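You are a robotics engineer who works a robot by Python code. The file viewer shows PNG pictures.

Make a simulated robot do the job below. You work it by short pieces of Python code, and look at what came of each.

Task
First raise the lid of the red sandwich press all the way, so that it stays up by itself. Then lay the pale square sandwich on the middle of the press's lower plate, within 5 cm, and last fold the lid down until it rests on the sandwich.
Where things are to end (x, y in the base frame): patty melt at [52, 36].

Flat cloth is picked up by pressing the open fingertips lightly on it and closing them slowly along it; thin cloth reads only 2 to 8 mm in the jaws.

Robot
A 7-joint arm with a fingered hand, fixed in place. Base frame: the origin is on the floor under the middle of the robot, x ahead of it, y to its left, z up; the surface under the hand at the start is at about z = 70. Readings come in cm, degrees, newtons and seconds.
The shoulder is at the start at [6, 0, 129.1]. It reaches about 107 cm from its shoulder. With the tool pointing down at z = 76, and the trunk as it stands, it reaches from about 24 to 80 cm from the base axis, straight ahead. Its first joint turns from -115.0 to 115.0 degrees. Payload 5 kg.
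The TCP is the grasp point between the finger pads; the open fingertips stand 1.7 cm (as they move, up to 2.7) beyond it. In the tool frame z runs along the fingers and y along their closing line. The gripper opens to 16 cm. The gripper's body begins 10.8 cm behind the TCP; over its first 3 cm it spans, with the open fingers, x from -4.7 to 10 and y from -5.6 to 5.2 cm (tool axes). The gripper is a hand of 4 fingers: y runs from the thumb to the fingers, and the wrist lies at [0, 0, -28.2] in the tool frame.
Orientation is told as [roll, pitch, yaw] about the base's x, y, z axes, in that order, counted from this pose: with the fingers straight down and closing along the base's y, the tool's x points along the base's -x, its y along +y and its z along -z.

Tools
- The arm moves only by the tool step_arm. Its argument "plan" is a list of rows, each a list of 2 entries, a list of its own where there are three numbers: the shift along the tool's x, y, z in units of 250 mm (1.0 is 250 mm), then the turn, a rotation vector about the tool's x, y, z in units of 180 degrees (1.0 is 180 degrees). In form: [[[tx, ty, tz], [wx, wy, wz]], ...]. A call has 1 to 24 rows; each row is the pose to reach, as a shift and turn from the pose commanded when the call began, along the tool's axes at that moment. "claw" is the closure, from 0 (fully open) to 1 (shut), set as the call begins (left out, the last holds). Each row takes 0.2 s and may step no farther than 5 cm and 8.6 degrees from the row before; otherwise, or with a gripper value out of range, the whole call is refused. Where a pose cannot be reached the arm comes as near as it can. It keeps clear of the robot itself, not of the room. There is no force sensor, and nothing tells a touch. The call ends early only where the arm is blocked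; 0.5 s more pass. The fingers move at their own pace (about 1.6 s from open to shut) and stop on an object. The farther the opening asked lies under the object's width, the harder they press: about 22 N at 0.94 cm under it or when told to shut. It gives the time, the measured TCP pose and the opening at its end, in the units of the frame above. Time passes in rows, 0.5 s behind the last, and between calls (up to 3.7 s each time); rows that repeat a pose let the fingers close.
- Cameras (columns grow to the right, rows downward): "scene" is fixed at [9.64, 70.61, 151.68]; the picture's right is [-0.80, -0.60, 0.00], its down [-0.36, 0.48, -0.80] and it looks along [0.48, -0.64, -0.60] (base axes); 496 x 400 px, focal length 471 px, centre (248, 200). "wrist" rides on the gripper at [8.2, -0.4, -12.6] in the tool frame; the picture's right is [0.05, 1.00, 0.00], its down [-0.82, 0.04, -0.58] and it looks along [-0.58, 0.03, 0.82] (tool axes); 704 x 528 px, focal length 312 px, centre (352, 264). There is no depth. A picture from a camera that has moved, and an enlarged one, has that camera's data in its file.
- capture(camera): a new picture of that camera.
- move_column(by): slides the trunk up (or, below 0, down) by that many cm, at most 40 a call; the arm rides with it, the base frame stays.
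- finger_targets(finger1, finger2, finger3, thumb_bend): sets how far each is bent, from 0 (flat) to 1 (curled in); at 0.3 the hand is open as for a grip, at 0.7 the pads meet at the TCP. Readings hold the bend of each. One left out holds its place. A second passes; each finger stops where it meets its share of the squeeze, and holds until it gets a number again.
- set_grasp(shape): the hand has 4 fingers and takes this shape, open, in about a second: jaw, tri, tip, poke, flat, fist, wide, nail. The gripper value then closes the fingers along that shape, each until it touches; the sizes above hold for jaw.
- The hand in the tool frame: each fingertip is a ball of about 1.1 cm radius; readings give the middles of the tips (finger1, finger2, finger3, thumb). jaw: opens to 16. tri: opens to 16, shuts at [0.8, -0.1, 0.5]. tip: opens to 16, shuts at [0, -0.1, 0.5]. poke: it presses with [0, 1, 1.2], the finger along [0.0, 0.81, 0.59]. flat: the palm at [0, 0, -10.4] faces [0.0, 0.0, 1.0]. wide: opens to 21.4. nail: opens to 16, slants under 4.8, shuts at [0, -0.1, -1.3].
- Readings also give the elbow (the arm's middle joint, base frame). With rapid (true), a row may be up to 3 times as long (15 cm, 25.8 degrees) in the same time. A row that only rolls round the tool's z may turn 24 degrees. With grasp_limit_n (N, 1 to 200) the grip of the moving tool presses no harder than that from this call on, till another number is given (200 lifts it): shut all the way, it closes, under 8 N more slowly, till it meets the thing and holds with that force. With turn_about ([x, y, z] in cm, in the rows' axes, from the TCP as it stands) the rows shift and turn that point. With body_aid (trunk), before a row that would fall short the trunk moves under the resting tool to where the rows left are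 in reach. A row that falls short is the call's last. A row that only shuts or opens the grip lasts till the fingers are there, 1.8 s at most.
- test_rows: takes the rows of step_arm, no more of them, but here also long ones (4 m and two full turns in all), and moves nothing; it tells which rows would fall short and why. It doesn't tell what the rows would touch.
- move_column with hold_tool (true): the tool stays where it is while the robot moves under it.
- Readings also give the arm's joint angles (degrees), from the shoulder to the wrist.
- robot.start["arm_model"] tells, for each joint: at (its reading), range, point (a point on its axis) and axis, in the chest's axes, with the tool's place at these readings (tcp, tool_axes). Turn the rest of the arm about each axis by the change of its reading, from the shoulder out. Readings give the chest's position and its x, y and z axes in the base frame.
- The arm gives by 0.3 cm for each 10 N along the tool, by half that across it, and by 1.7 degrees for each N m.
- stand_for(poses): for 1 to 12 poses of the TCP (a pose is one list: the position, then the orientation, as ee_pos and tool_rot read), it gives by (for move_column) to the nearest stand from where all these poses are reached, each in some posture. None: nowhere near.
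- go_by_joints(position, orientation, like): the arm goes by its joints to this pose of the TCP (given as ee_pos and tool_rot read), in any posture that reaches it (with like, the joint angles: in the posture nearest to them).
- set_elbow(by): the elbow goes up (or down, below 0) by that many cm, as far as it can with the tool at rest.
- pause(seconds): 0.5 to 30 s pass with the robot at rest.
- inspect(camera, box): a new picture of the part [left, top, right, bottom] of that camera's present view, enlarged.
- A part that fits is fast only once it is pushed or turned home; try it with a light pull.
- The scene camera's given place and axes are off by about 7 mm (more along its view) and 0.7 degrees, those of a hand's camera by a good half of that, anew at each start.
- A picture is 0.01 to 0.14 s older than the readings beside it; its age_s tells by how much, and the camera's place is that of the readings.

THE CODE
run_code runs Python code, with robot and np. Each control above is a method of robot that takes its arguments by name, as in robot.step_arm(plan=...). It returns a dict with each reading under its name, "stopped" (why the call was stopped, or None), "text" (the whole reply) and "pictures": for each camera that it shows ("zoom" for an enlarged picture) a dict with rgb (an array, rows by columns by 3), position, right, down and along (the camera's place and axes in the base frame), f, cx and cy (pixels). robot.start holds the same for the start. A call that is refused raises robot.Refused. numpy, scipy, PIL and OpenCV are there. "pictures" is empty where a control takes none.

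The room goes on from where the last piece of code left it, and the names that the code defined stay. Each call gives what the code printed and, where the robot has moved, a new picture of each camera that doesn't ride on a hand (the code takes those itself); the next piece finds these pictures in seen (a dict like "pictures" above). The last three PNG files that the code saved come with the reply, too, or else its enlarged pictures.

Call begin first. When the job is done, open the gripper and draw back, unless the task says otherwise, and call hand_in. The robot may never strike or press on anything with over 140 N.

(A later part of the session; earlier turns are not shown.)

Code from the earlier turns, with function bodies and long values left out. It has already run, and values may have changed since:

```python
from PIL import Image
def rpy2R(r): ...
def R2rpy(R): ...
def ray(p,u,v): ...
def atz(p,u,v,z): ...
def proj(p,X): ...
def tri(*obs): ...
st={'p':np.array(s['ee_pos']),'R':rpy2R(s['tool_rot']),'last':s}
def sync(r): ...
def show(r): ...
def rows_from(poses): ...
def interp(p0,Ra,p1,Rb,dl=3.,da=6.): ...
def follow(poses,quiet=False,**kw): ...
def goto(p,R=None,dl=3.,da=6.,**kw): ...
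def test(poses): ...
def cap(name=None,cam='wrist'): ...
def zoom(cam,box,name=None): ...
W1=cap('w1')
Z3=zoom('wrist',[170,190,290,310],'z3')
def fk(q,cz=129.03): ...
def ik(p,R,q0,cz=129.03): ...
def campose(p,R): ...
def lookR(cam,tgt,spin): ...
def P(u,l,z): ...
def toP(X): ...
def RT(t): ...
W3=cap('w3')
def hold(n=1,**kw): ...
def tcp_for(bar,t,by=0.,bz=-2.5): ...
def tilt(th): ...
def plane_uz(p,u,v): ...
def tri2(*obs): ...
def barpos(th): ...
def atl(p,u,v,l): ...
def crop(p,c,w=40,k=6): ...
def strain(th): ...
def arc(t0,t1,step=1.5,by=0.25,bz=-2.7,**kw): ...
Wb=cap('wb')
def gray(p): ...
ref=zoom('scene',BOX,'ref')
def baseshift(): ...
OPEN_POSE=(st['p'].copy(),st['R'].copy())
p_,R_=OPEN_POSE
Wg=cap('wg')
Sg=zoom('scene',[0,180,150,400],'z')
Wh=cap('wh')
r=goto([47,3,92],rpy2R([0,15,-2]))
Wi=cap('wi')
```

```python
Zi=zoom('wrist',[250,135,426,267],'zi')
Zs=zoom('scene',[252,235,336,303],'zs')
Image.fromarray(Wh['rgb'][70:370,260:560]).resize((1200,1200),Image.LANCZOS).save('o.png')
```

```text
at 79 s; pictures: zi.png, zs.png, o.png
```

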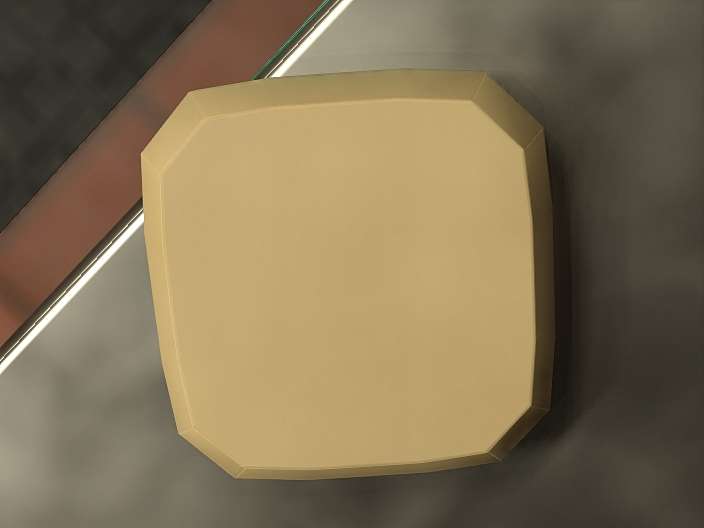

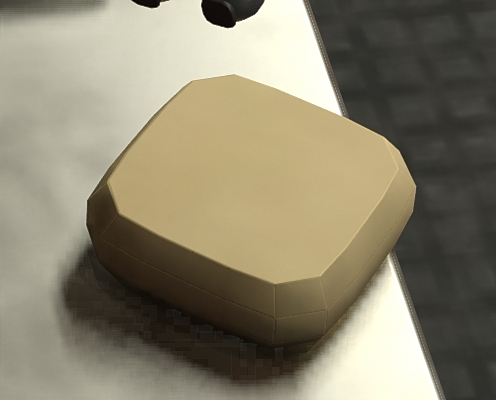

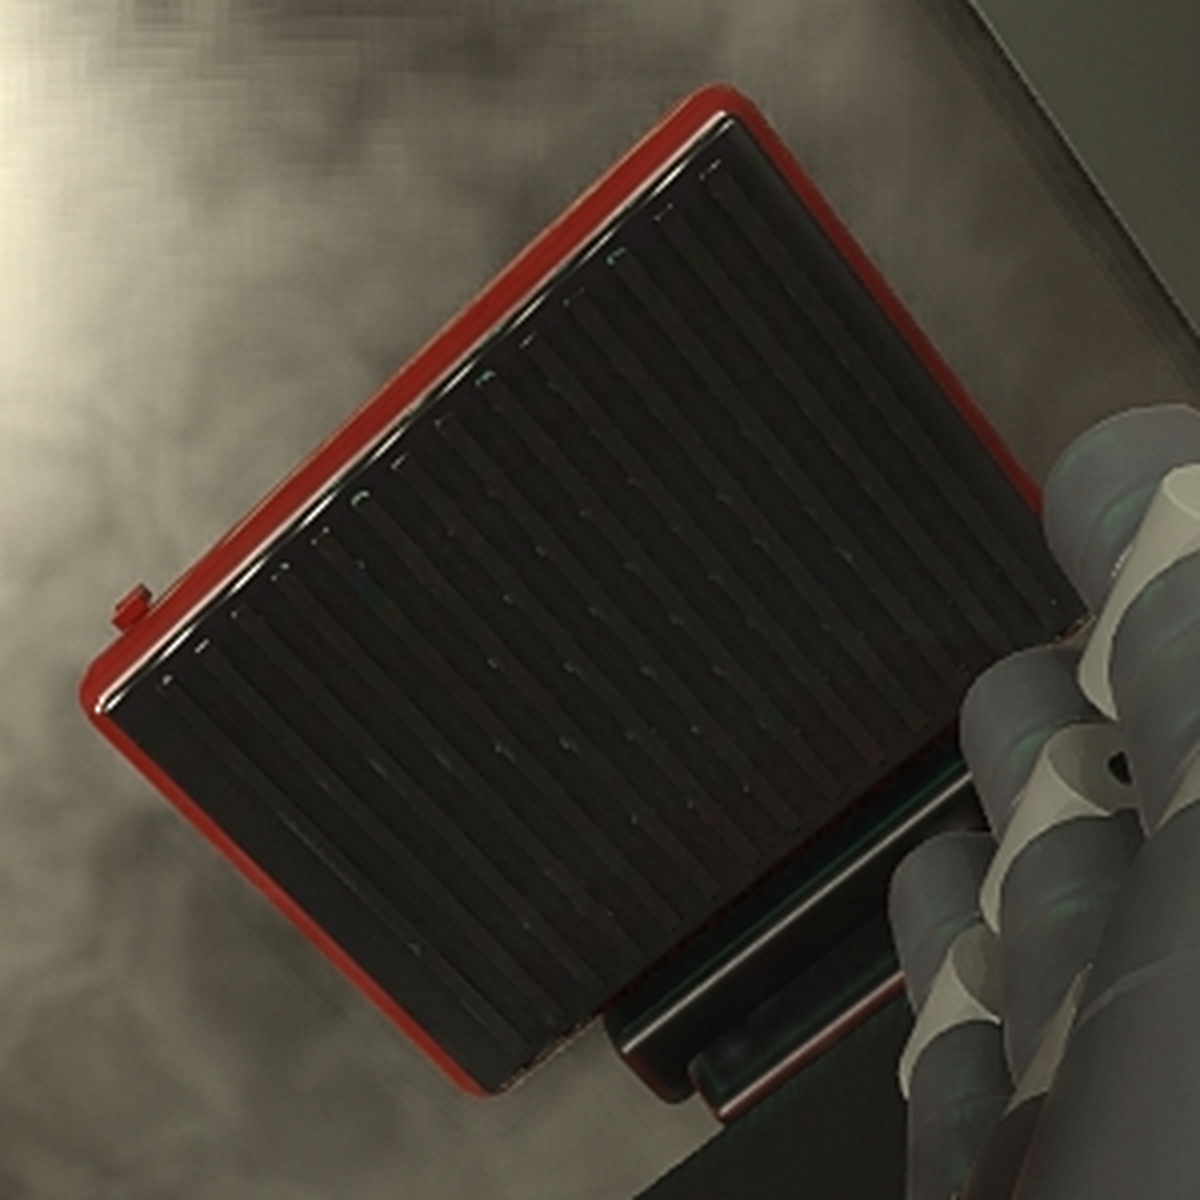

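```python
zi=[(205,118),(472,100),(524,149),(531,406),(489,453),(244,468),(192,427),(161,174)]
z3=[(245,141),(418,139),(453,170),(468,345),(440,376),(268,383),(229,354),(210,178)]
zs=[(399,166),(321,277),(275,283),(118,212),(107,181),(193,81),(234,74),(385,137)]
A1=[];A2=[]
for a_,b_,c_ in zip(zi,z3,zs):
    x1=tri((Zi,*a_),(Z3,*b_));x2=tri((Zi,*a_),(Zs,*c_));print(x1,x2);A1.append(x1[0]);A2.append(x2[0])
print(np.mean(A1,0),np.mean(A2,0))
zo=[(189,92),(487,72),(544,127),(550,409),(501,461),(236,478),(178,433),(141,153)]
for zz in(72.5,):
    O=np.array([atz(Zi,u,v,zz) for u,v in zo]);print(O,O.mean(0))
    print('widths',atz(Zi,554,270,zz)-atz(Zi,149,295,zz),atz(Zi,368,476,zz)-atz(Zi,338,72,zz))
print('mid rings',tri((Zi,487,72),(Zs,326,309)),tri((Zi,544,127),(Zs,275,317)))
print('plate FR',[toP(tri((Wh,285.75,248),o)[0]) for o in[(ref,243,113),(Wg,44,229),(Wb,153,261)]])
print('plate BR',[toP(tri((Wh,382.5,343),o)[0]) for o in[(Sg,240,223),(Wg,211,206)]])
print([toP(atz(Wh,u,v,75.3)) for u,v in[(285.75,248),(442.5,98),(382.5,343),(532,224)]])
print('spatula hole',tri((Wi,268,310),(W1,189,320),(W3,262,355)))
```

```text
(array([43.74, -2.06, 72.86]), [0.15, 0.15]) (array([43.82, -1.9 , 73.94]), [0.02, 0.02])
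(array([43.23,  4.74, 73.47]), [0.07, 0.07]) (array([43.29,  4.74, 73.62]), [0.0, 0.0])
(array([44.36,  6.1 , 73.61]), [0.09, 0.09]) (array([44.46,  6.1 , 73.69]), [0.02, 0.02])
(array([51.1 ,  6.64, 73.69]), [0.03, 0.03]) (array([51.22,  6.66, 73.71]), [0.1, 0.1])
(array([52.4 ,  5.56, 73.77]), [0.06, 0.06]) (array([52.54,  5.57, 73.74]), [0.07, 0.07])
(array([52.99, -1.17, 73.66]), [0.05, 0.05]) (array([53.01, -1.15, 73.86]), [0.03, 0.03])
(array([51.82, -2.53, 73.87]), [0.02, 0.02]) (array([51.88, -2.52, 73.87]), [0.05, 0.05])
(array([45.13, -3.1 , 73.63]), [0.11, 0.11]) (array([45.18, -3.09, 73.82]), [0.05, 0.05])
[48.1   1.77 73.57] [48.17  1.8  73.78]
[[43.28 -2.49 72.5 ]
 [42.63  5.16 72.5 ]
 [43.95  6.71 72.5 ]
 [51.53  7.32 72.5 ]
 [53.09  6.01 72.5 ]
 [53.72 -1.56 72.5 ]
 [52.41 -3.16 72.5 ]
 [44.82 -3.8  72.5 ]] [48.18  1.78 72.5 ]
widths [-0.88 10.97  0.  ] [10.89  0.88  0.  ]
mid rings (array([42.67,  5.17, 72.63]), [0.04, 0.04]) (array([43.98,  6.7 , 72.66]), [0.04, 0.04])
plate FR [array([-10.69, -13.49,  75.48]), array([-10.7 , -13.87,  73.72]), array([-10.61, -14.36,  72.52])]
plate BR [array([  9.38, -13.37,  75.35]), array([  9.68, -13.47,  73.99])]
[array([-10.7 , -13.54,  75.3 ]), array([-11.07,  13.58,  75.3 ]), array([  9.07, -13.21,  75.3 ]), array([ 9.17, 13.21, 75.3 ])]
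spatula hole (array([62.6 , -7.32, 69.74]), [0.24, 0.17, 0.27])
at 79 s; pictures: none, as the robot has not moved
```

```python
SC=np.array([48.15,1.8,0]);Rg=rpy2R([0,0,4.6])
Rpl=rpy2R([0,0,44.8])
test([(SC+[0,0,80],Rg),(SC+[0,0,72.3],Rg),(SC+[0,0,86],Rg),(P(-0.4,0,86),Rpl),(P(-0.4,0,78),Rpl)])
r=goto(SC+[0,0,77.5],Rg,dl=2,claw=0.1,grasp_limit_n=8)
print(r['fingertips'])
Wj=cap('wj')
Z=zoom('scene',[222,190,372,310],'z')
```

```text
every row is in reach
fingertips at the last pose, as now bent (base frame): [[43.1, 40.0, 77.5], [45.2, 42.1, 77.5], [47.4, 44.3, 77.5], [58.3, 29.1, 77.8]]
{'t': 81.4, 'ee_pos': [48.14, 1.76, 77.7], 'tool_rot': [-0.3, 0.0, 4.9], 'width': 14.24, 'bend': [0.34, 0.34, 0.34, 0.35], 'joint angles': [-2.4, 70.9, 0.1, 108.5, -26.0, 0.9, -66.9], 'elbow': [44.13, 1.66, 144.83], 'stopped': None} chest z 136.27
err [-0.01 -0.04  0.2 ] [-0.3  -0.02  0.3 ]
[[2.97, 8.26, 0.65], [0.02, 8.15, 0.59], [-3.04, 8.19, 0.61], [0.01, -8.5, 0.43]]
at 81 s; pictures: scene, wj.png, z.png
```

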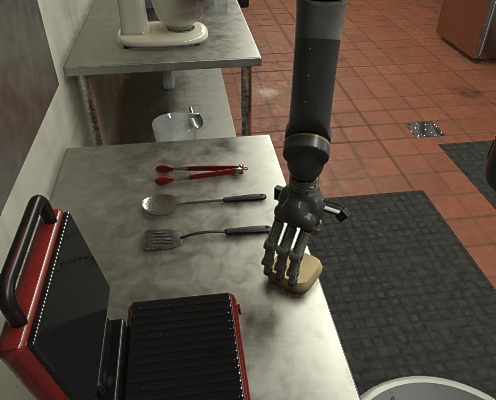

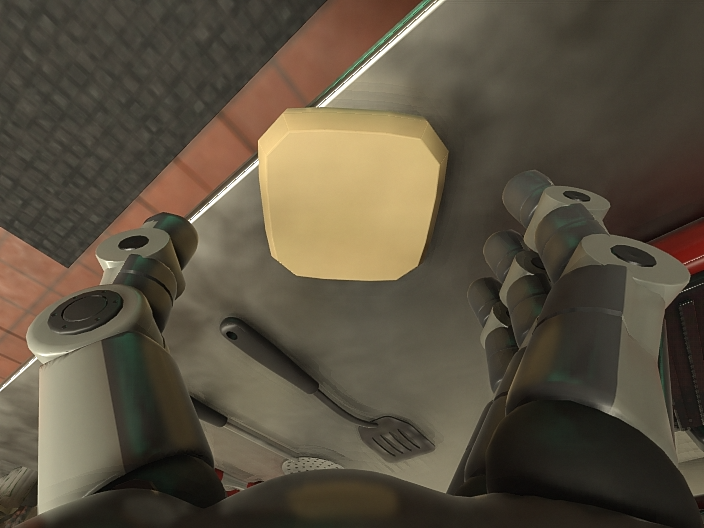

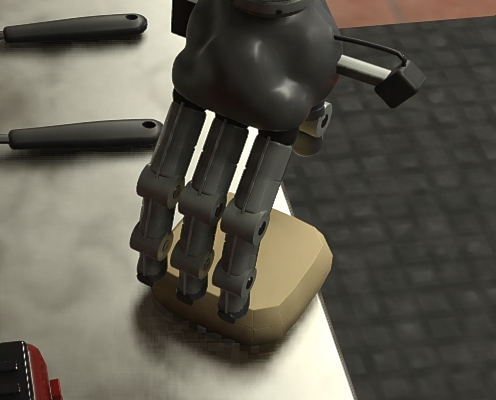

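```python
for a_,b_ in[((487,72),(425,119)),((544,127),(448,152)),((189,92),(287,109)),((141,153),(258,140))]: print(tri((Zi,*a_),(Wj,*b_)))
print(np.mean([atz(Wj,u,v,73.7) for u,v in[(291,131),(420,139),(441,163),(419,263),(397,279),(297,275),(272,256),(267,156)]],0))
for z in(73.7,72.6,71.5,71,70.5,70):print(z,proj(Zs,[43.98,6.7,z]))
print('hole',tri((Wi,268,310),(Wj,230,327)))
Image.fromarray(Zs['rgb'][200:400,150:400]).resize((1000,800),Image.LANCZOS).point(lambda v:min(255,v*2)).save('o.png')
```

```text
(array([42.78,  5.08, 71.98]), [0.18, 0.18])
(array([44.07,  6.54, 72.9 ]), [0.18, 0.18])
(array([43.28, -2.35, 72.84]), [0.08, 0.08])
(array([44.72, -3.53, 73.83]), [0.01, 0.01])
[48.29  1.64 73.7 ]
73.7 [277.83 298.09]
72.6 [275.93 318.08]
71.5 [274.05 337.82]
71 [273.2  346.71]
70.5 [272.36 355.55]
70 [271.53 364.34]
hole (array([61.74, -7.19, 71.07]), [0.04, 0.04])
at 81 s; pictures: o.png
```

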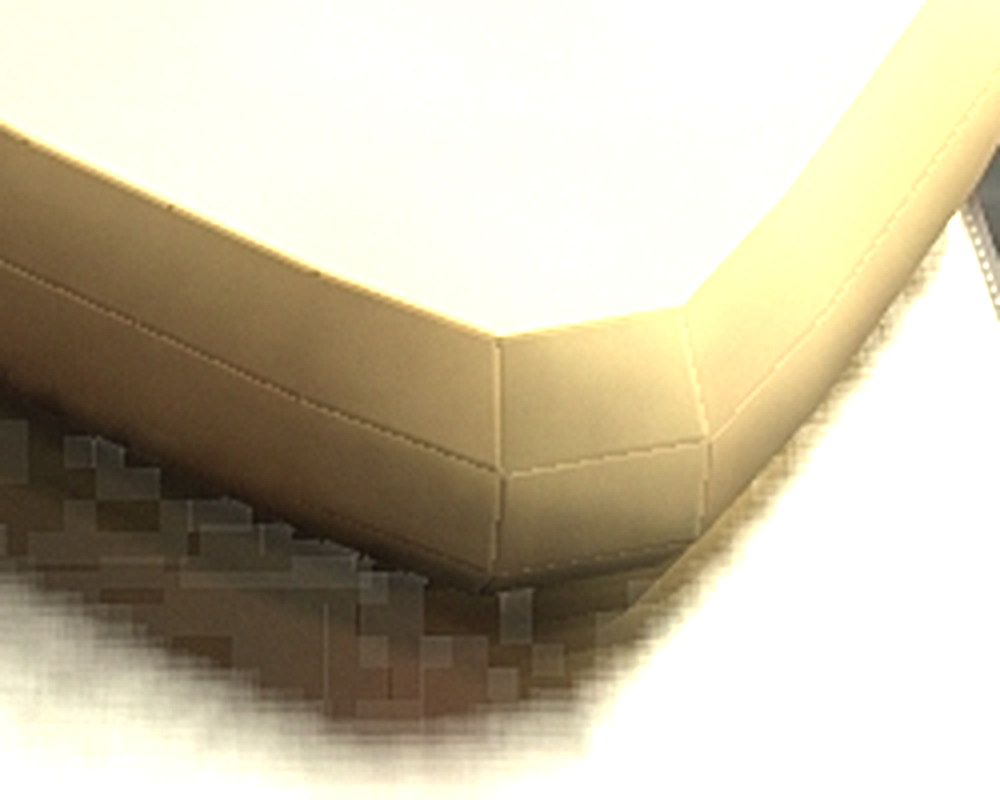

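```python
SC=np.array([48.25,1.85,0])
r=goto(SC+[0,0,72.15],Rg,dl=0.8)
r=hold(1,claw=0.22,grasp_limit_n=8)
r=hold(3,claw=0.42,grasp_limit_n=7.5)
r=hold(4)
Wk=cap('wk')
Z=zoom('scene',[222,200,372,320],'z')
```

```text
{'t': 83.8, 'ee_pos': [48.41, 1.73, 72.28], 'tool_rot': [-0.3, 0.0, 4.9], 'width': 14.26, 'bend': [0.34, 0.34, 0.34, 0.34], 'joint angles': [-3.1, 78.8, -0.5, 101.6, -25.7, -0.6, -65.9], 'elbow': [44.69, 1.79, 139.78], 'stopped': None} chest z 136.27
err [ 0.16 -0.12  0.13] [-0.3  -0.02  0.3 ]
width 12.44 bend [0.39, 0.39, 0.39, 0.39] tips [[2.97, 7.26, 0.64], [0.01, 7.19, 0.65], [-3.08, 7.22, 0.72], [0.05, -7.5, 0.43]] pos [48.39, 1.73, 72.28] None
width 8.91 bend [0.49, 0.49, 0.49, 0.47] tips [[2.99, 5.24, 0.6], [-0.06, 5.32, 0.65], [-2.97, 5.32, 0.55], [0.07, -5.98, 0.36]] pos [48.4, 1.74, 72.27] None
width 8.86 bend [0.49, 0.49, 0.49, 0.47] tips [[2.99, 5.24, 0.6], [-0.06, 5.32, 0.65], [-2.97, 5.32, 0.55], [0.01, -6.2, 0.4]] pos [48.4, 1.75, 72.27] None
at 88 s; pictures: scene, wk.png, z.png
```

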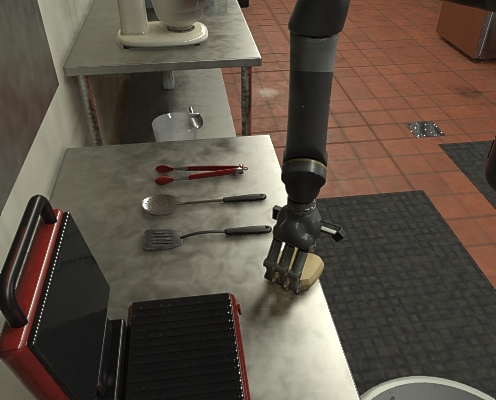

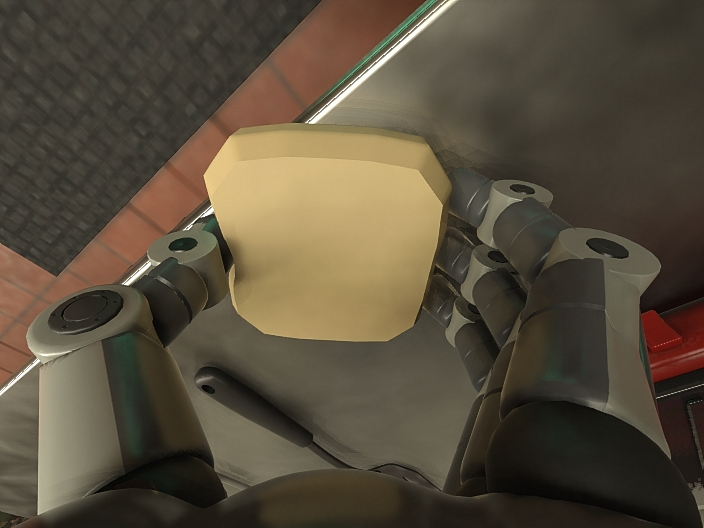

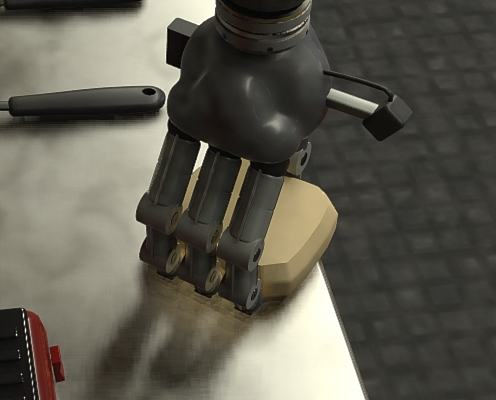

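```python
r=goto(SC+[0,0,74.2],Rg,dl=0.5)
print(r['fingertips'])
Wl=cap('wl')
Z=zoom('scene',[222,200,372,320],'z')
```

```text
{'t': 89.6, 'ee_pos': [48.32, 1.79, 74.53], 'tool_rot': [-0.3, -0.1, 4.9], 'width': 8.87, 'bend': [0.49, 0.49, 0.49, 0.46], 'joint angles': [-2.9, 75.7, -0.3, 104.4, -26.0, -0.3, -66.0], 'elbow': [44.38, 2.06, 141.88], 'stopped': None} chest z 136.27
err [ 0.07 -0.06  0.33] [-0.29 -0.12  0.3 ]
[[2.99, 5.24, 0.6], [-0.06, 5.32, 0.65], [-2.97, 5.32, 0.55], [0.01, -6.2, 0.4]]
at 90 s; pictures: scene, wl.png, z.png
```

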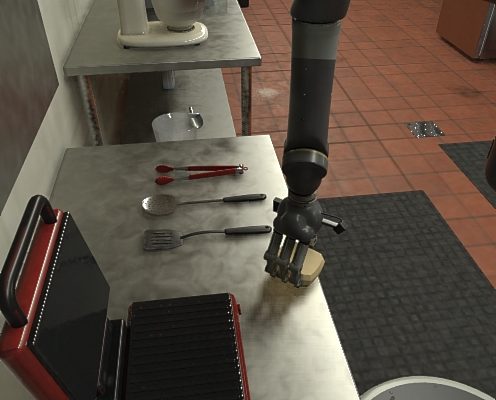

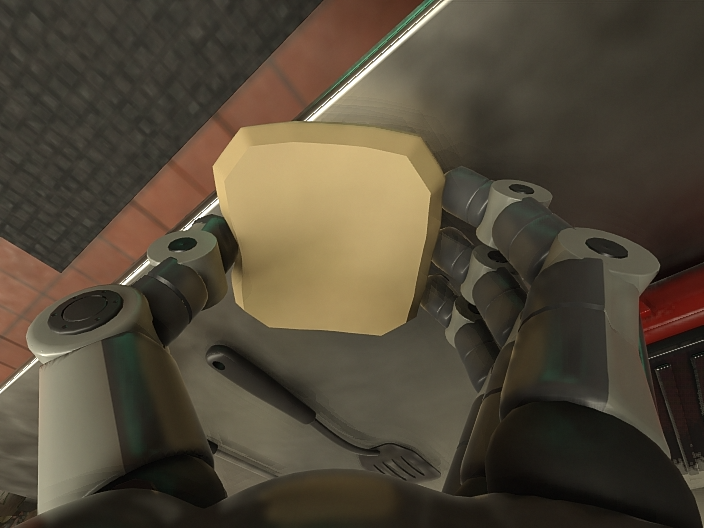

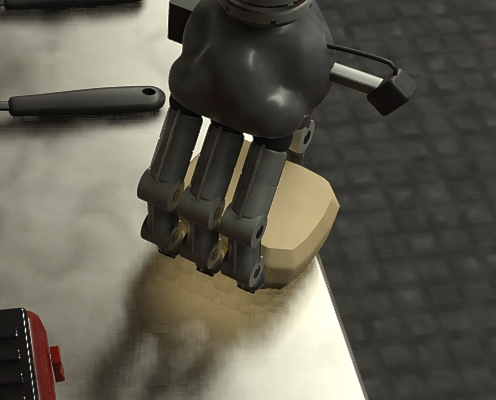

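```python
Za=zoom('wrist',[160,90,520,360])
r=robot.pause(seconds=3);print(r['fingertips'],r['width'])
Zb=zoom('wrist',[160,90,520,360])
Image.fromarray(np.hstack([Za['rgb'],Zb['rgb']])).save('cmp.png')
Z=zoom('scene',[252,230,336,298],'z')
```

```text
[[2.99, 5.24, 0.6], [-0.06, 5.32, 0.65], [-2.97, 5.32, 0.55], [0.01, -6.2, 0.4]] 8.86
at 93 s; pictures: scene, cmp.png, z.png
```

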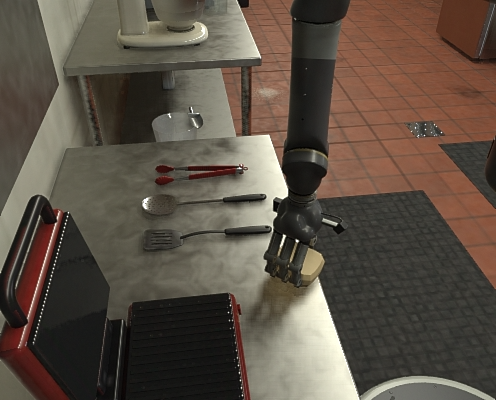

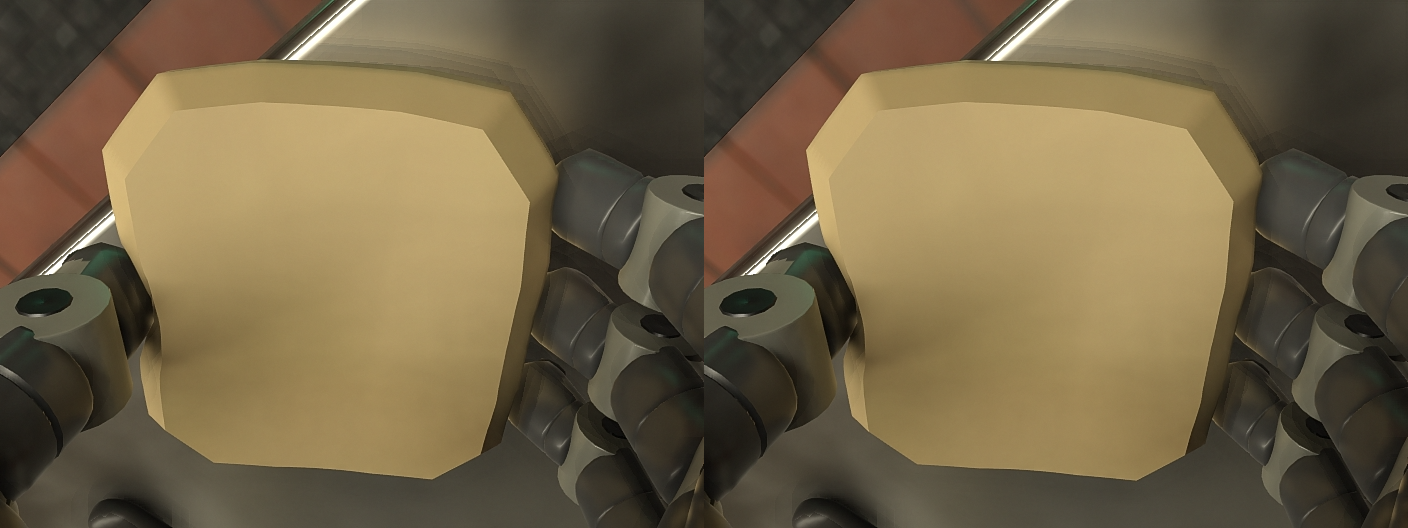

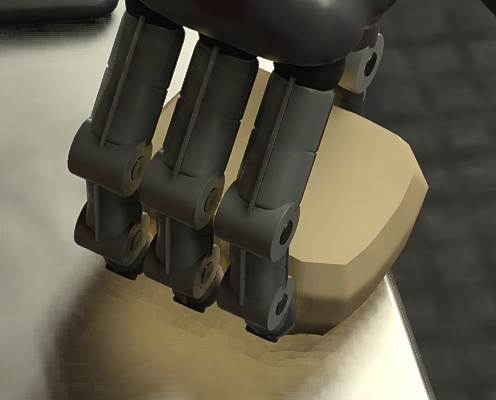

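```python
r=goto(SC+[0.5,0.8,76.2],Rg,dl=0.4)
print(r['fingertips'])
Zc=zoom('wrist',[160,90,520,360])
Image.fromarray(np.hstack([Zb['rgb'],Zc['rgb']])).save('cmp.png')
Z=zoom('scene',[242,220,346,304],'z')
```

```text
{'t': 94.6, 'ee_pos': [48.91, 2.67, 76.54], 'tool_rot': [-0.3, -0.1, 4.9], 'width': 8.86, 'bend': [0.49, 0.49, 0.49, 0.46], 'joint angles': [-3.3, 72.9, 0.3, 106.0, -26.2, 1.3, -66.0], 'elbow': [44.09, 1.86, 143.66], 'stopped': None} chest z 136.27
err [0.16 0.02 0.34] [-0.29 -0.12  0.3 ]
[[2.99, 5.24, 0.6], [-0.06, 5.32, 0.65], [-2.97, 5.32, 0.55], [0.01, -6.2, 0.4]]
at 95 s; pictures: scene, cmp.png, z.png
```

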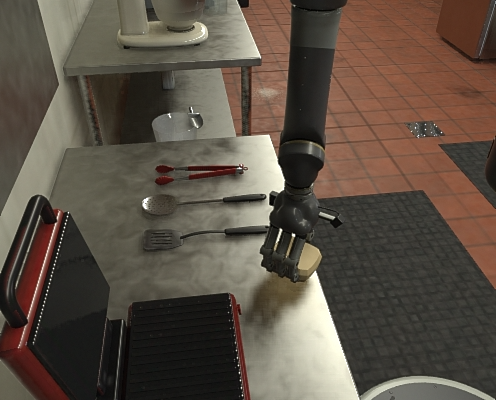

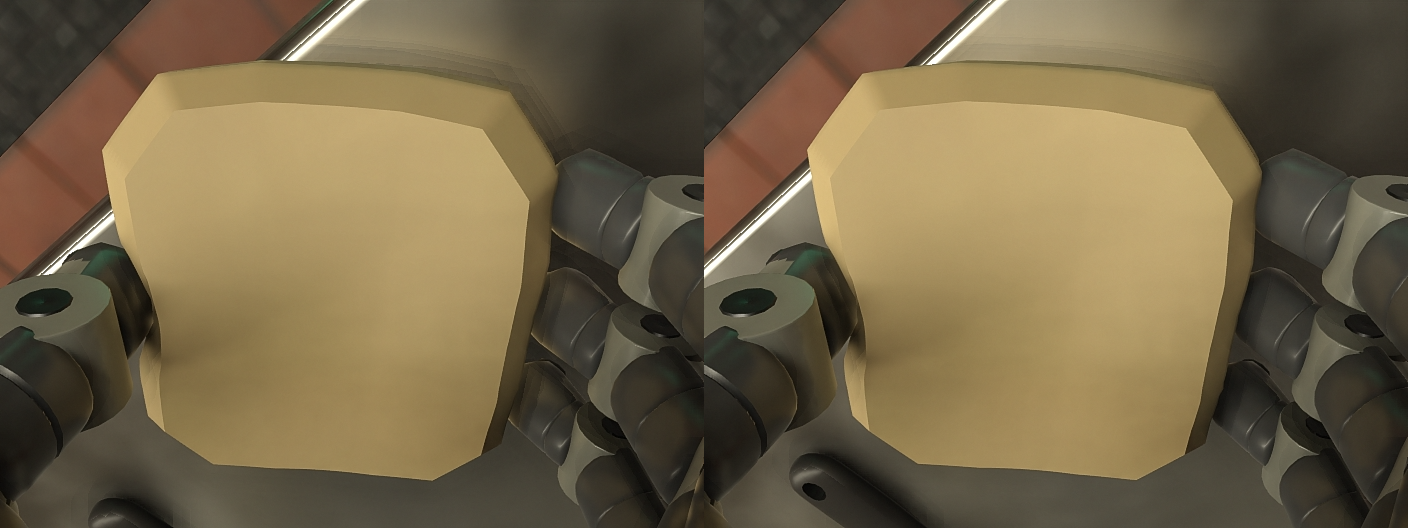

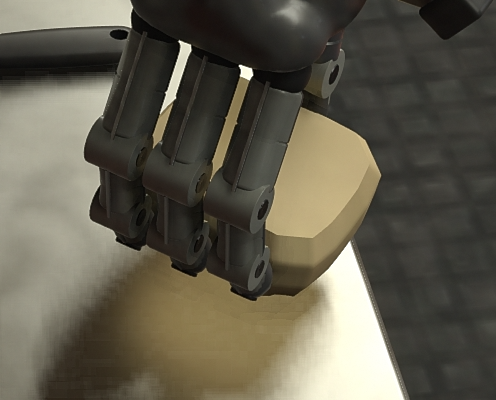

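```python
r=goto([49.3,4,82],Rg,dl=0.8)
PL=P(-0.3,0.7,0)
r=goto(PL+[0,0,82],Rpl,dl=1.3,da=2)
print(r['fingertips'],baseshift())
Wm=cap('wm')
Z=zoom('scene',[90,240,288,400],'z')
```

```text
{'t': 96.7, 'ee_pos': [49.37, 4.02, 82.17], 'tool_rot': [-0.3, 0.0, 4.9], 'width': 8.86, 'bend': [0.49, 0.49, 0.49, 0.46], 'joint angles': [-3.4, 64.6, 2.0, 111.1, -27.0, 5.4, -66.3], 'elbow': [42.55, 2.17, 149.28], 'stopped': None} chest z 136.26
err [0.07 0.02 0.17] [-0.3  -0.02  0.3 ]
{'t': 102.9, 'ee_pos': [51.25, 36.2, 82.07], 'tool_rot': [0.0, 0.1, 45.1], 'width': 8.86, 'bend': [0.5, 0.49, 0.49, 0.46], 'joint angles': [-29.5, 72.6, 12.5, 83.7, -35.1, 31.1, -85.1], 'elbow': [38.82, 19.41, 143.9], 'stopped': None} chest z 135.99
err [-0.04 -0.09  0.07] [-0.07  0.07  0.3 ]
[[2.99, 5.24, 0.6], [-0.06, 5.32, 0.65], [-2.97, 5.32, 0.55], [0.01, -6.2, 0.4]] (array([0, 0]), 0.999)
at 103 s; pictures: scene, wm.png, z.png
```

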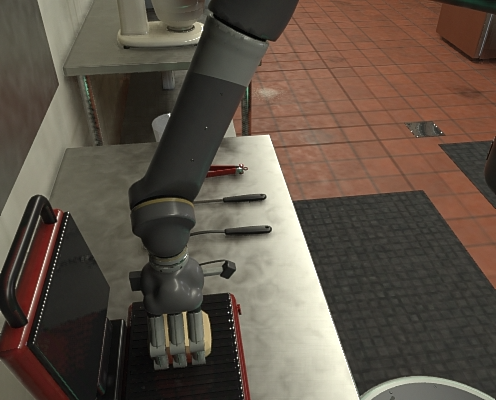

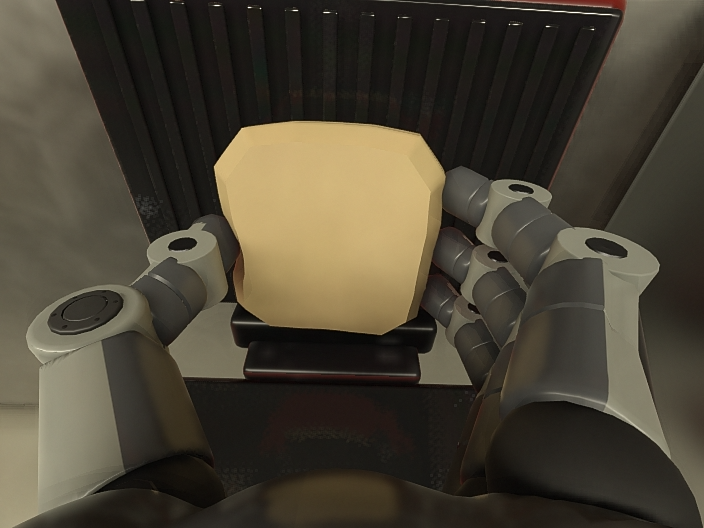

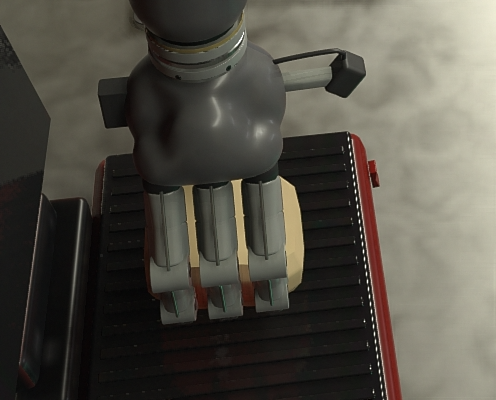

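```python
for a_,b_ in[((586,27),(712,168)),((478,21),(574,297)),((330,12),(400,461)),((216,6),(281,571))]:
    X,e=tri((Wm,*a_),(Wh,260+b_[0]/4,70+b_[1]/4));print(toP(X),e)
def area():
    p=cap();a=p['rgb'][100:370,180:480].astype(int)
    m=(a[...,0]>120)&(a[...,0]-a[...,2]>45)&(a[...,1]>90)
    return int(m.sum()),p
print(area()[0])
for z in(80.3,79.7,79.2,78.8,78.4):
    r=goto(PL+[0,0,z],Rpl,dl=0.4,quiet=True);a_,Wn=area();print(z,r['ee_pos'],a_)
Image.fromarray(Wn['rgb']).save('wn.png')
```

```text
[-10.06  12.83  73.55] [0.08, 0.08]
[-10.02   7.36  72.19] [0.03, 0.03]
[-9.93 -0.78 74.13] [0.23, 0.23]
[-9.87 -5.87 76.38] [0.33, 0.33]
39590
80.3 [51.27, 36.33, 80.55] 39839
79.7 [51.21, 36.25, 79.81] 39345
79.2 [51.29, 36.23, 79.32] 40016
78.8 [51.27, 36.31, 78.95] 39864
78.4 [51.21, 36.35, 78.6] 41188
at 108 s; pictures: scene, wn.png
```

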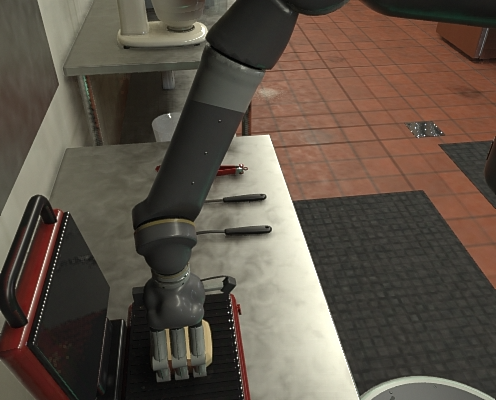

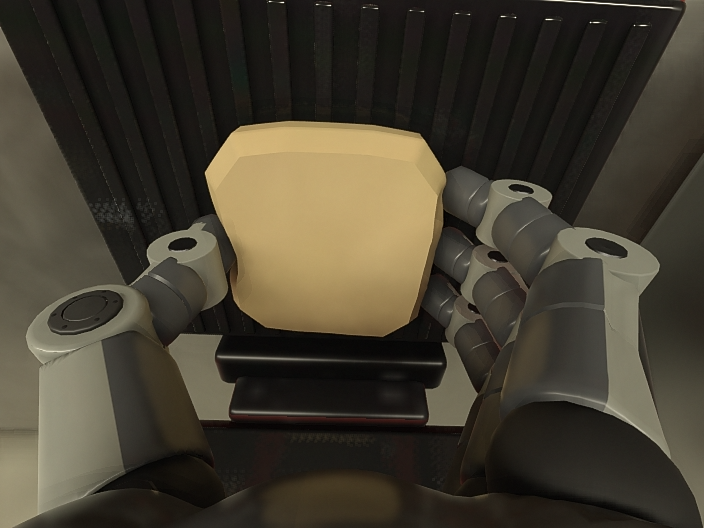

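```python
r=goto(PL+[0,0,77.8],Rpl,dl=0.3);a_,Wn=area();print(a_,baseshift())
Image.fromarray(np.hstack([Wk['rgb'][80:400,130:560],Wn['rgb'][80:400,130:560]])).save('cmp.png')
```

```text
{'t': 108.4, 'ee_pos': [51.25, 36.27, 78.11], 'tool_rot': [0.0, 0.1, 45.1], 'width': 8.86, 'bend': [0.5, 0.49, 0.49, 0.46], 'joint angles': [-30.2, 78.1, 12.0, 78.9, -35.4, 30.1, -84.7], 'elbow': [39.08, 20.35, 140.09], 'stopped': None} chest z 135.99
err [-0.04 -0.02  0.31] [-0.07  0.07  0.3 ]
43374 (array([0, 0]), 0.894)
at 108 s; pictures: scene, cmp.png
```

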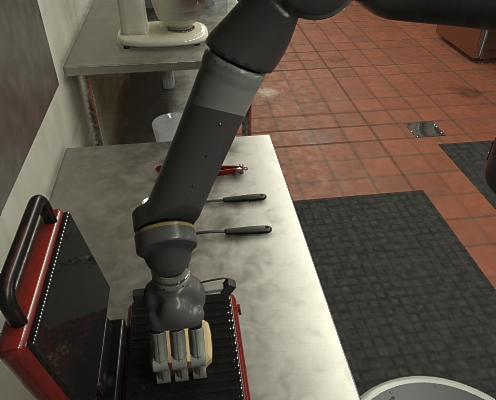

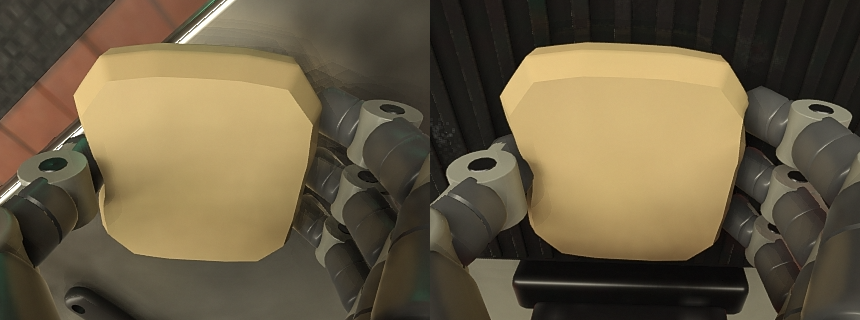

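```python
r=hold(1,claw=0.28);r=hold(1,claw=0.08);r=hold(2)
r=goto(PL+[0,0,84],Rpl,dl=1)
r=goto(P(-3,0,95),rpy2R([0,12,44.8]),dl=2)
Wo=cap('wo')
Z=zoom('scene',[90,240,288,400],'z')
print(baseshift())
```

```text
width 11.59 bend [0.41, 0.41, 0.41, 0.41] tips [[2.99, 6.77, 0.67], [-0.02, 6.85, 0.69], [-3.0, 6.83, 0.72], [-0.04, -7.13, 0.38]] pos [51.33, 36.25, 78.03] None
width 14.69 bend [0.33, 0.33, 0.33, 0.34] tips [[3.04, 8.34, 0.73], [0.0, 8.39, 0.66], [-3.08, 8.42, 0.67], [0.0, -8.6, 0.39]] pos [51.34, 36.25, 78.04] None
width 14.69 bend [0.33, 0.33, 0.33, 0.33] tips [[3.04, 8.34, 0.73], [0.0, 8.39, 0.66], [-3.08, 8.42, 0.67], [0.0, -8.6, 0.39]] pos [51.34, 36.25, 78.04] None
{'t': 113.1, 'ee_pos': [51.17, 36.36, 84.02], 'tool_rot': [0.0, 0.1, 45.1], 'width': 14.69, 'bend': [0.33, 0.33, 0.33, 0.33], 'joint angles': [-29.1, 70.1, 13.0, 85.5, -35.4, 31.9, -85.0], 'elbow': [38.49, 19.11, 145.17], 'stopped': None} chest z 135.98
err [-0.12  0.07  0.02] [-0.07  0.07  0.3 ]
{'t': 114.9, 'ee_pos': [49.78, 33.95, 95.16], 'tool_rot': [0.1, 12.0, 45.1], 'width': 14.7, 'bend': [0.33, 0.33, 0.33, 0.33], 'joint angles': [-27.0, 60.4, 16.3, 85.8, -36.3, 57.3, -97.8], 'elbow': [37.14, 17.0, 151.71], 'stopped': None} chest z 135.98
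err [-0.09  0.06  0.16] [0.07 0.07 0.28]
(array([0, 0]), 0.989)
at 115 s; pictures: scene, wo.png, z.png
```

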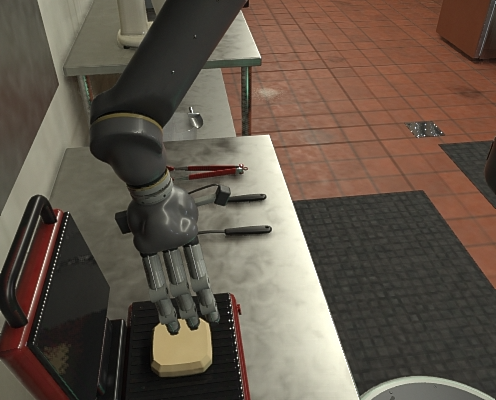

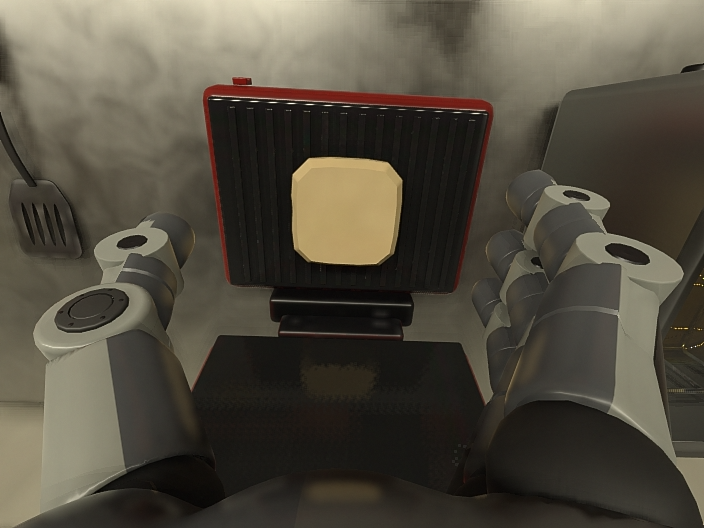

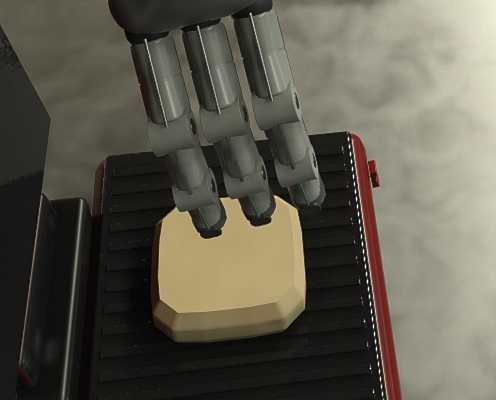

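```python
X=np.mean([atz(Wo,u,v,79.3) for u,v in[(308,166),(386,169),(398,182),(393,252),(378,264),(311,261),(297,247),(297,177)]],0);print('sandwich',X,toP(X))
print('plate',np.mean([atz(Wo,u,v,75.4) for u,v in[(209,97),(487,110),(454,291),(232,285)]],0))
p_,R_=OPEN_POSE
pre=p_+R_@[0,-2.0,-10]
test([(np.array([48,30,106.]),rpy2R([0,0,0])),(np.array([52,34,114.]),RT(10)),(pre,R_)])
r=goto([48,30,106],rpy2R([0,0,0]),claw=0.5)
r=goto([52,34,114],RT(10))
r=robot.finger_targets(finger1=0.5,finger2=0.5,finger3=0.5,thumb_bend=0.69);print(r['fingertips'])
r=goto(pre,R_,dl=2)
Wp=cap()
Image.fromarray(np.hstack([Wg['rgb'][:,150:560],Wp['rgb'][:,150:560]])).save('cmp.png')
```

```text
sandwich [51.67 35.44 79.3 ] [-0.63 -0.17 79.3 ]
plate [51.57 35.36 75.4 ]
every row is in reach
fingertips at the last pose, as now bent (base frame): [[65.9, 54.2, 114.8], [68.0, 52.1, 114.8], [70.1, 50.0, 114.9], [57.1, 41.2, 107.8]]
{'t': 117.0, 'ee_pos': [47.9, 29.97, 106.29], 'tool_rot': [0.1, 0.0, 0.1], 'width': 8.14, 'bend': [0.5, 0.5, 0.5, 0.49], 'joint angles': [-27.0, 37.0, 10.3, 109.4, -21.2, 40.0, -56.2], 'elbow': [29.06, 13.08, 164.47], 'stopped': None} chest z 135.98
err [-0.1  -0.03  0.29] [0.1 0.  0.1]
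{'t': 119.1, 'ee_pos': [52.09, 33.95, 114.17], 'tool_rot': [9.9, 0.0, -45.2], 'width': 7.99, 'bend': [0.5, 0.5, 0.5, 0.5], 'joint angles': [-35.3, 29.4, 0.6, 107.0, -8.0, 39.3, -20.8], 'elbow': [23.93, 13.2, 167.75], 'stopped': None} chest z 135.98
err [ 0.09 -0.05  0.17] [-0.07  0.07 -0.  ]
[[3.03, 5.04, 0.61], [0.0, 4.97, 0.62], [-2.99, 5.12, 0.59], [0.02, -3.81, 0.64]]
{'t': 122.6, 'ee_pos': [62.53, 46.57, 111.86], 'tool_rot': [25.0, -0.1, -45.1], 'width': 5.72, 'bend': [0.5, 0.5, 0.5, 0.69], 'joint angles': [-36.7, 44.0, 2.5, 88.6, -3.9, 26.1, -15.7], 'elbow': [29.8, 17.97, 160.91], 'stopped': None} chest z 135.99
err [-0.    0.11  0.18] [-0.37  0.23  0.1 ]
at 123 s; pictures: scene, cmp.png
```

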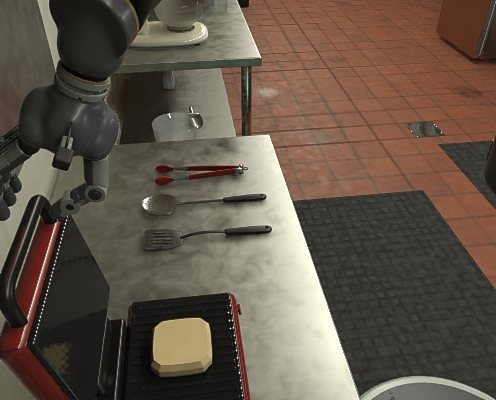

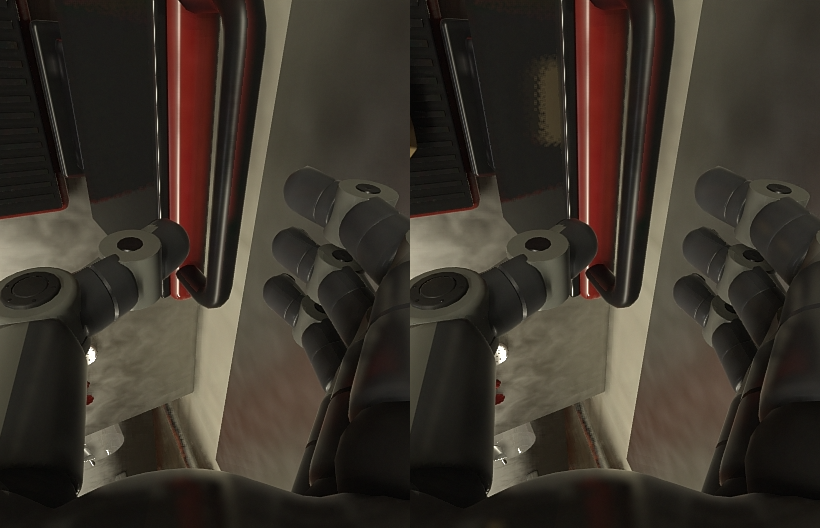

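```python
r=goto(p_+R_@[0,-1.9,-2.4],dl=1.2)
r=goto(p_+R_@[0,-0.3,-0.3],dl=0.5)
r=robot.finger_targets(finger1=0.6,finger2=0.6,finger3=0.6)
r=robot.finger_targets(finger1=0.69,finger2=0.69,finger3=0.69);print(r['fingertips'],baseshift())
Wq=cap('wq')
```

```text
{'t': 124.4, 'ee_pos': [64.66, 48.77, 104.94], 'tool_rot': [25.3, -0.2, -45.1], 'width': 5.72, 'bend': [0.5, 0.5, 0.5, 0.69], 'joint angles': [-37.2, 54.3, 2.4, 80.7, -3.5, 22.9, -14.5], 'elbow': [33.0, 20.42, 155.39], 'stopped': None} chest z 135.99
err [-0.25 -0.05  0.08] [-0.23 -0.06  0.1 ]
{'t': 126.0, 'ee_pos': [66.28, 50.61, 103.77], 'tool_rot': [25.3, -0.2, -45.1], 'width': 5.72, 'bend': [0.5, 0.5, 0.5, 0.69], 'joint angles': [-37.9, 58.5, 2.0, 74.0, -4.2, 25.7, -14.8], 'elbow': [33.75, 21.58, 153.0], 'stopped': None} chest z 135.98
err [-0.3   0.13  0.12] [-0.23 -0.06  0.1 ]
[[3.02, 2.66, 0.81], [-0.02, 2.83, 0.83], [-3.02, 2.56, 0.88], [-0.01, -1.5, 0.35]] (array([0, 0]), 0.999)
at 129 s; pictures: scene, wq.png
```

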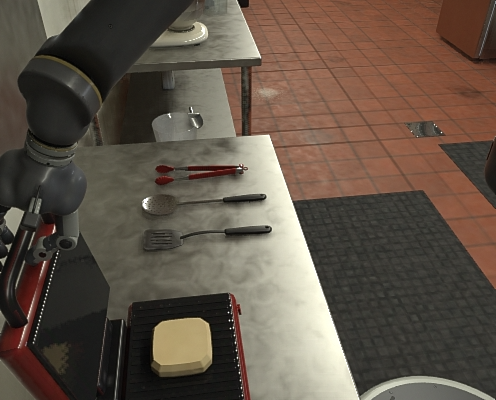

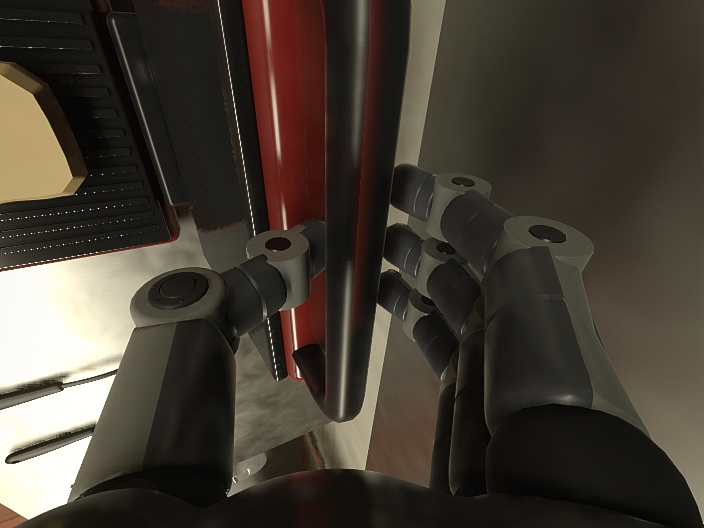

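```python
r=hold(4,grasp_limit_n=22)
r=robot.finger_targets(finger1=0.69,finger2=0.69,finger3=0.69);print(r['fingertips'],baseshift())
r=follow([tcp_for(barpos(t_),tilt(t_),0.25,-2.7) for t_ in(101.8,101.4,101,100.5,100,99.5)]);strain(99.5)
r=hold(3,claw=1.0,grasp_limit_n=22);print(baseshift())
Wr=cap('wr')
```

```text
width 2.63 bend [0.69, 0.69, 0.69, 0.69] tips [[3.04, 1.27, 0.69], [-0.05, 1.34, 0.74], [-3.01, 1.34, 0.55], [-0.01, -1.5, 0.35]] pos [66.55, 50.62, 103.83] None
[[3.04, 1.27, 0.69], [-0.05, 1.34, 0.74], [-3.01, 1.34, 0.55], [-0.01, -1.5, 0.35]] (array([0, 0]), 0.999)
{'t': 132.2, 'ee_pos': [65.57, 49.74, 103.99], 'tool_rot': [25.9, -0.2, -45.1], 'width': 2.58, 'bend': [0.69, 0.69, 0.69, 0.69], 'joint angles': [-37.5, 56.5, 2.3, 77.8, -3.6, 23.0, -14.3], 'elbow': [33.25, 21.19, 153.9], 'stopped': None} chest z 135.98
err [-0.13  0.14  0.07] [-0.25 -0.04  0.1 ]
th 99.5 radial 0.07 tang -0.01 lat 0.19 tips [[2.98, 1.25, 0.59], [-0.02, 1.22, 0.55], [-2.98, 1.36, 0.69], [-0.01, -1.5, 0.35]]
width 0.0 bend [0.74, 0.69, 0.74, 0.74] tips [[3.01, 0.18, 0.21], [0.0, 1.34, 0.6], [-2.97, 0.14, 0.2], [-0.03, -0.38, 0.1]] pos [65.53, 49.75, 104.03] None
(array([0, 0]), 0.999)
at 134 s; pictures: scene, wr.png
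```

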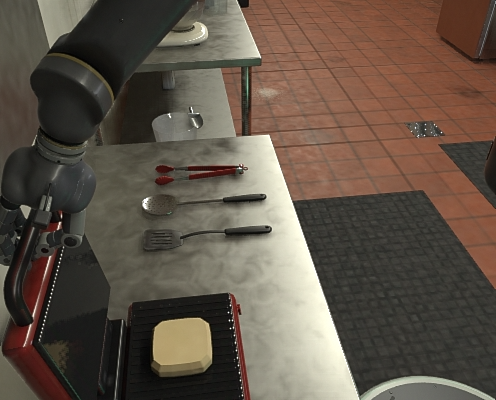

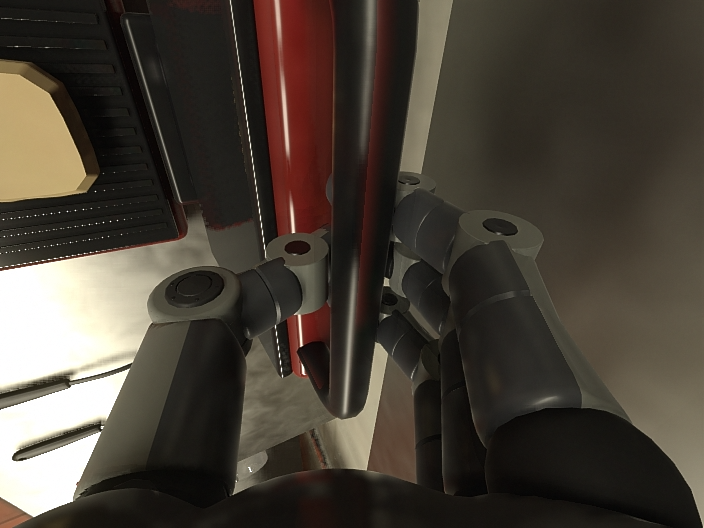

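```python
r=arc(99.5,70,step=1.5);print(baseshift())
r=arc(70,38,step=1.5);print(baseshift())
Ws=cap('ws')
Z=zoom('scene',[80,200,328,400],'z')
```

```text
{'t': 138.2, 'ee_pos': [55.13, 39.18, 103.17], 'tool_rot': [31.8, -0.2, -44.8], 'width': 0.0, 'bend': [0.74, 0.68, 0.74, 0.7], 'joint angles': [-29.5, 42.8, 8.4, 114.5, 2.6, -9.6, -8.9], 'elbow': [30.92, 14.89, 161.71], 'stopped': None} chest z 135.9
err [ 0.    0.07 -0.05] [-0.05 -0.24  0.4 ]
th 70 radial -0.06 tang 0.03 lat 0.05 tips [[2.99, -0.04, 0.28], [-0.06, 1.34, 0.77], [-3.05, -0.11, 0.31], [0.04, -0.31, 0.17]]
(array([0, 0]), 0.999)
{'t': 143.1, 'ee_pos': [45.83, 29.88, 94.42], 'tool_rot': [37.9, -0.2, -45.0], 'width': 0.0, 'bend': [0.74, 0.68, 0.74, 0.7], 'joint angles': [-20.3, 54.0, 11.5, 133.7, 8.5, -50.3, -3.2], 'elbow': [36.96, 12.39, 155.47], 'stopped': None} chest z 136.09
err [0.2  0.21 0.19] [-0.04 -0.24  0.2 ]
th 38 radial -0.11 tang 0.32 lat 0.01 tips [[3.01, 0.1, 0.43], [-0.06, 1.34, 0.77], [-2.94, 0.15, 0.43], [0.04, -0.31, 0.17]]
(array([ 32, -32]), 0.698)
at 143 s; pictures: scene, ws.png, z.png
```

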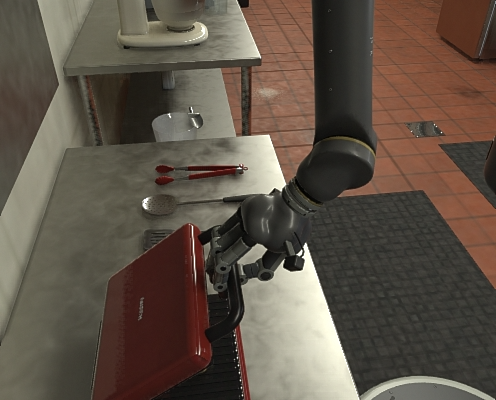

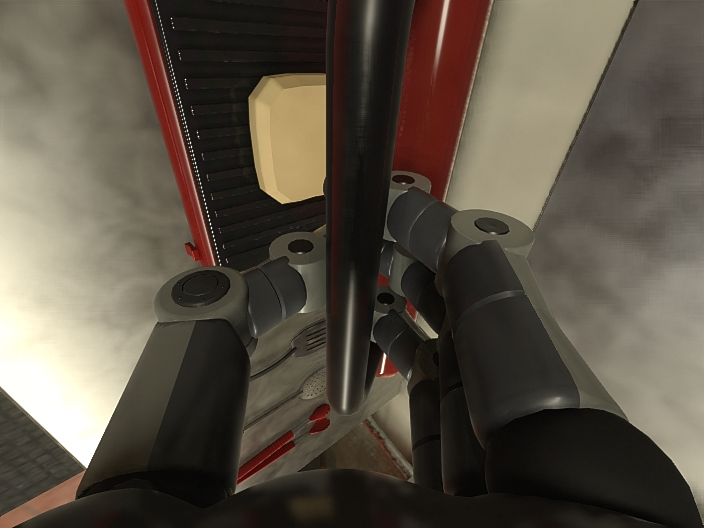

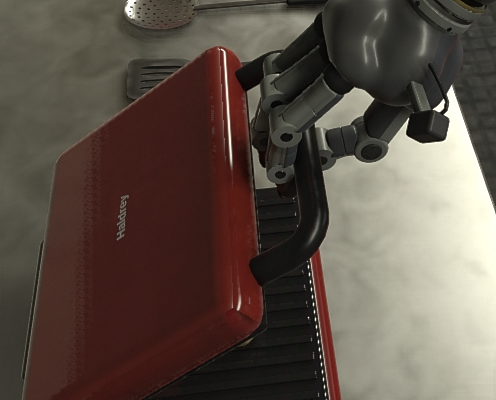

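```python
r=hold(2,claw=0.94)
r=goto(*tcp_for(barpos(38),tilt(38),-0.3,-2.2),dl=0.15,claw=0.87)
r=hold(2)
Wt=cap('wt')
Z=zoom('scene',[80,200,328,400],'z')
```

```text
width 1.22 bend [0.68, 0.67, 0.68, 0.66] tips [[3.0, 1.61, 0.67], [-0.01, 1.64, 0.59], [-3.0, 1.45, 0.55], [-0.09, -2.24, 0.53]] pos [45.64, 29.73, 94.44] None
{'t': 146.3, 'ee_pos': [45.67, 29.8, 94.92], 'tool_rot': [37.9, -0.1, -45.1], 'width': 2.18, 'bend': [0.65, 0.65, 0.65, 0.64], 'joint angles': [-20.2, 53.0, 11.7, 134.2, 8.4, -49.7, -3.2], 'elbow': [36.87, 12.38, 156.0], 'stopped': None} chest z 136.06
err [-0.05  0.04 -0.05] [ 0.03 -0.17  0.1 ]
width 2.06 bend [0.65, 0.65, 0.65, 0.65] tips [[2.99, 2.12, 0.63], [-0.04, 2.17, 0.67], [-2.99, 1.98, 0.59], [0.03, -2.32, 0.4]] pos [45.66, 29.79, 94.93] None
at 147 s; pictures: scene, wt.png, z.png
```

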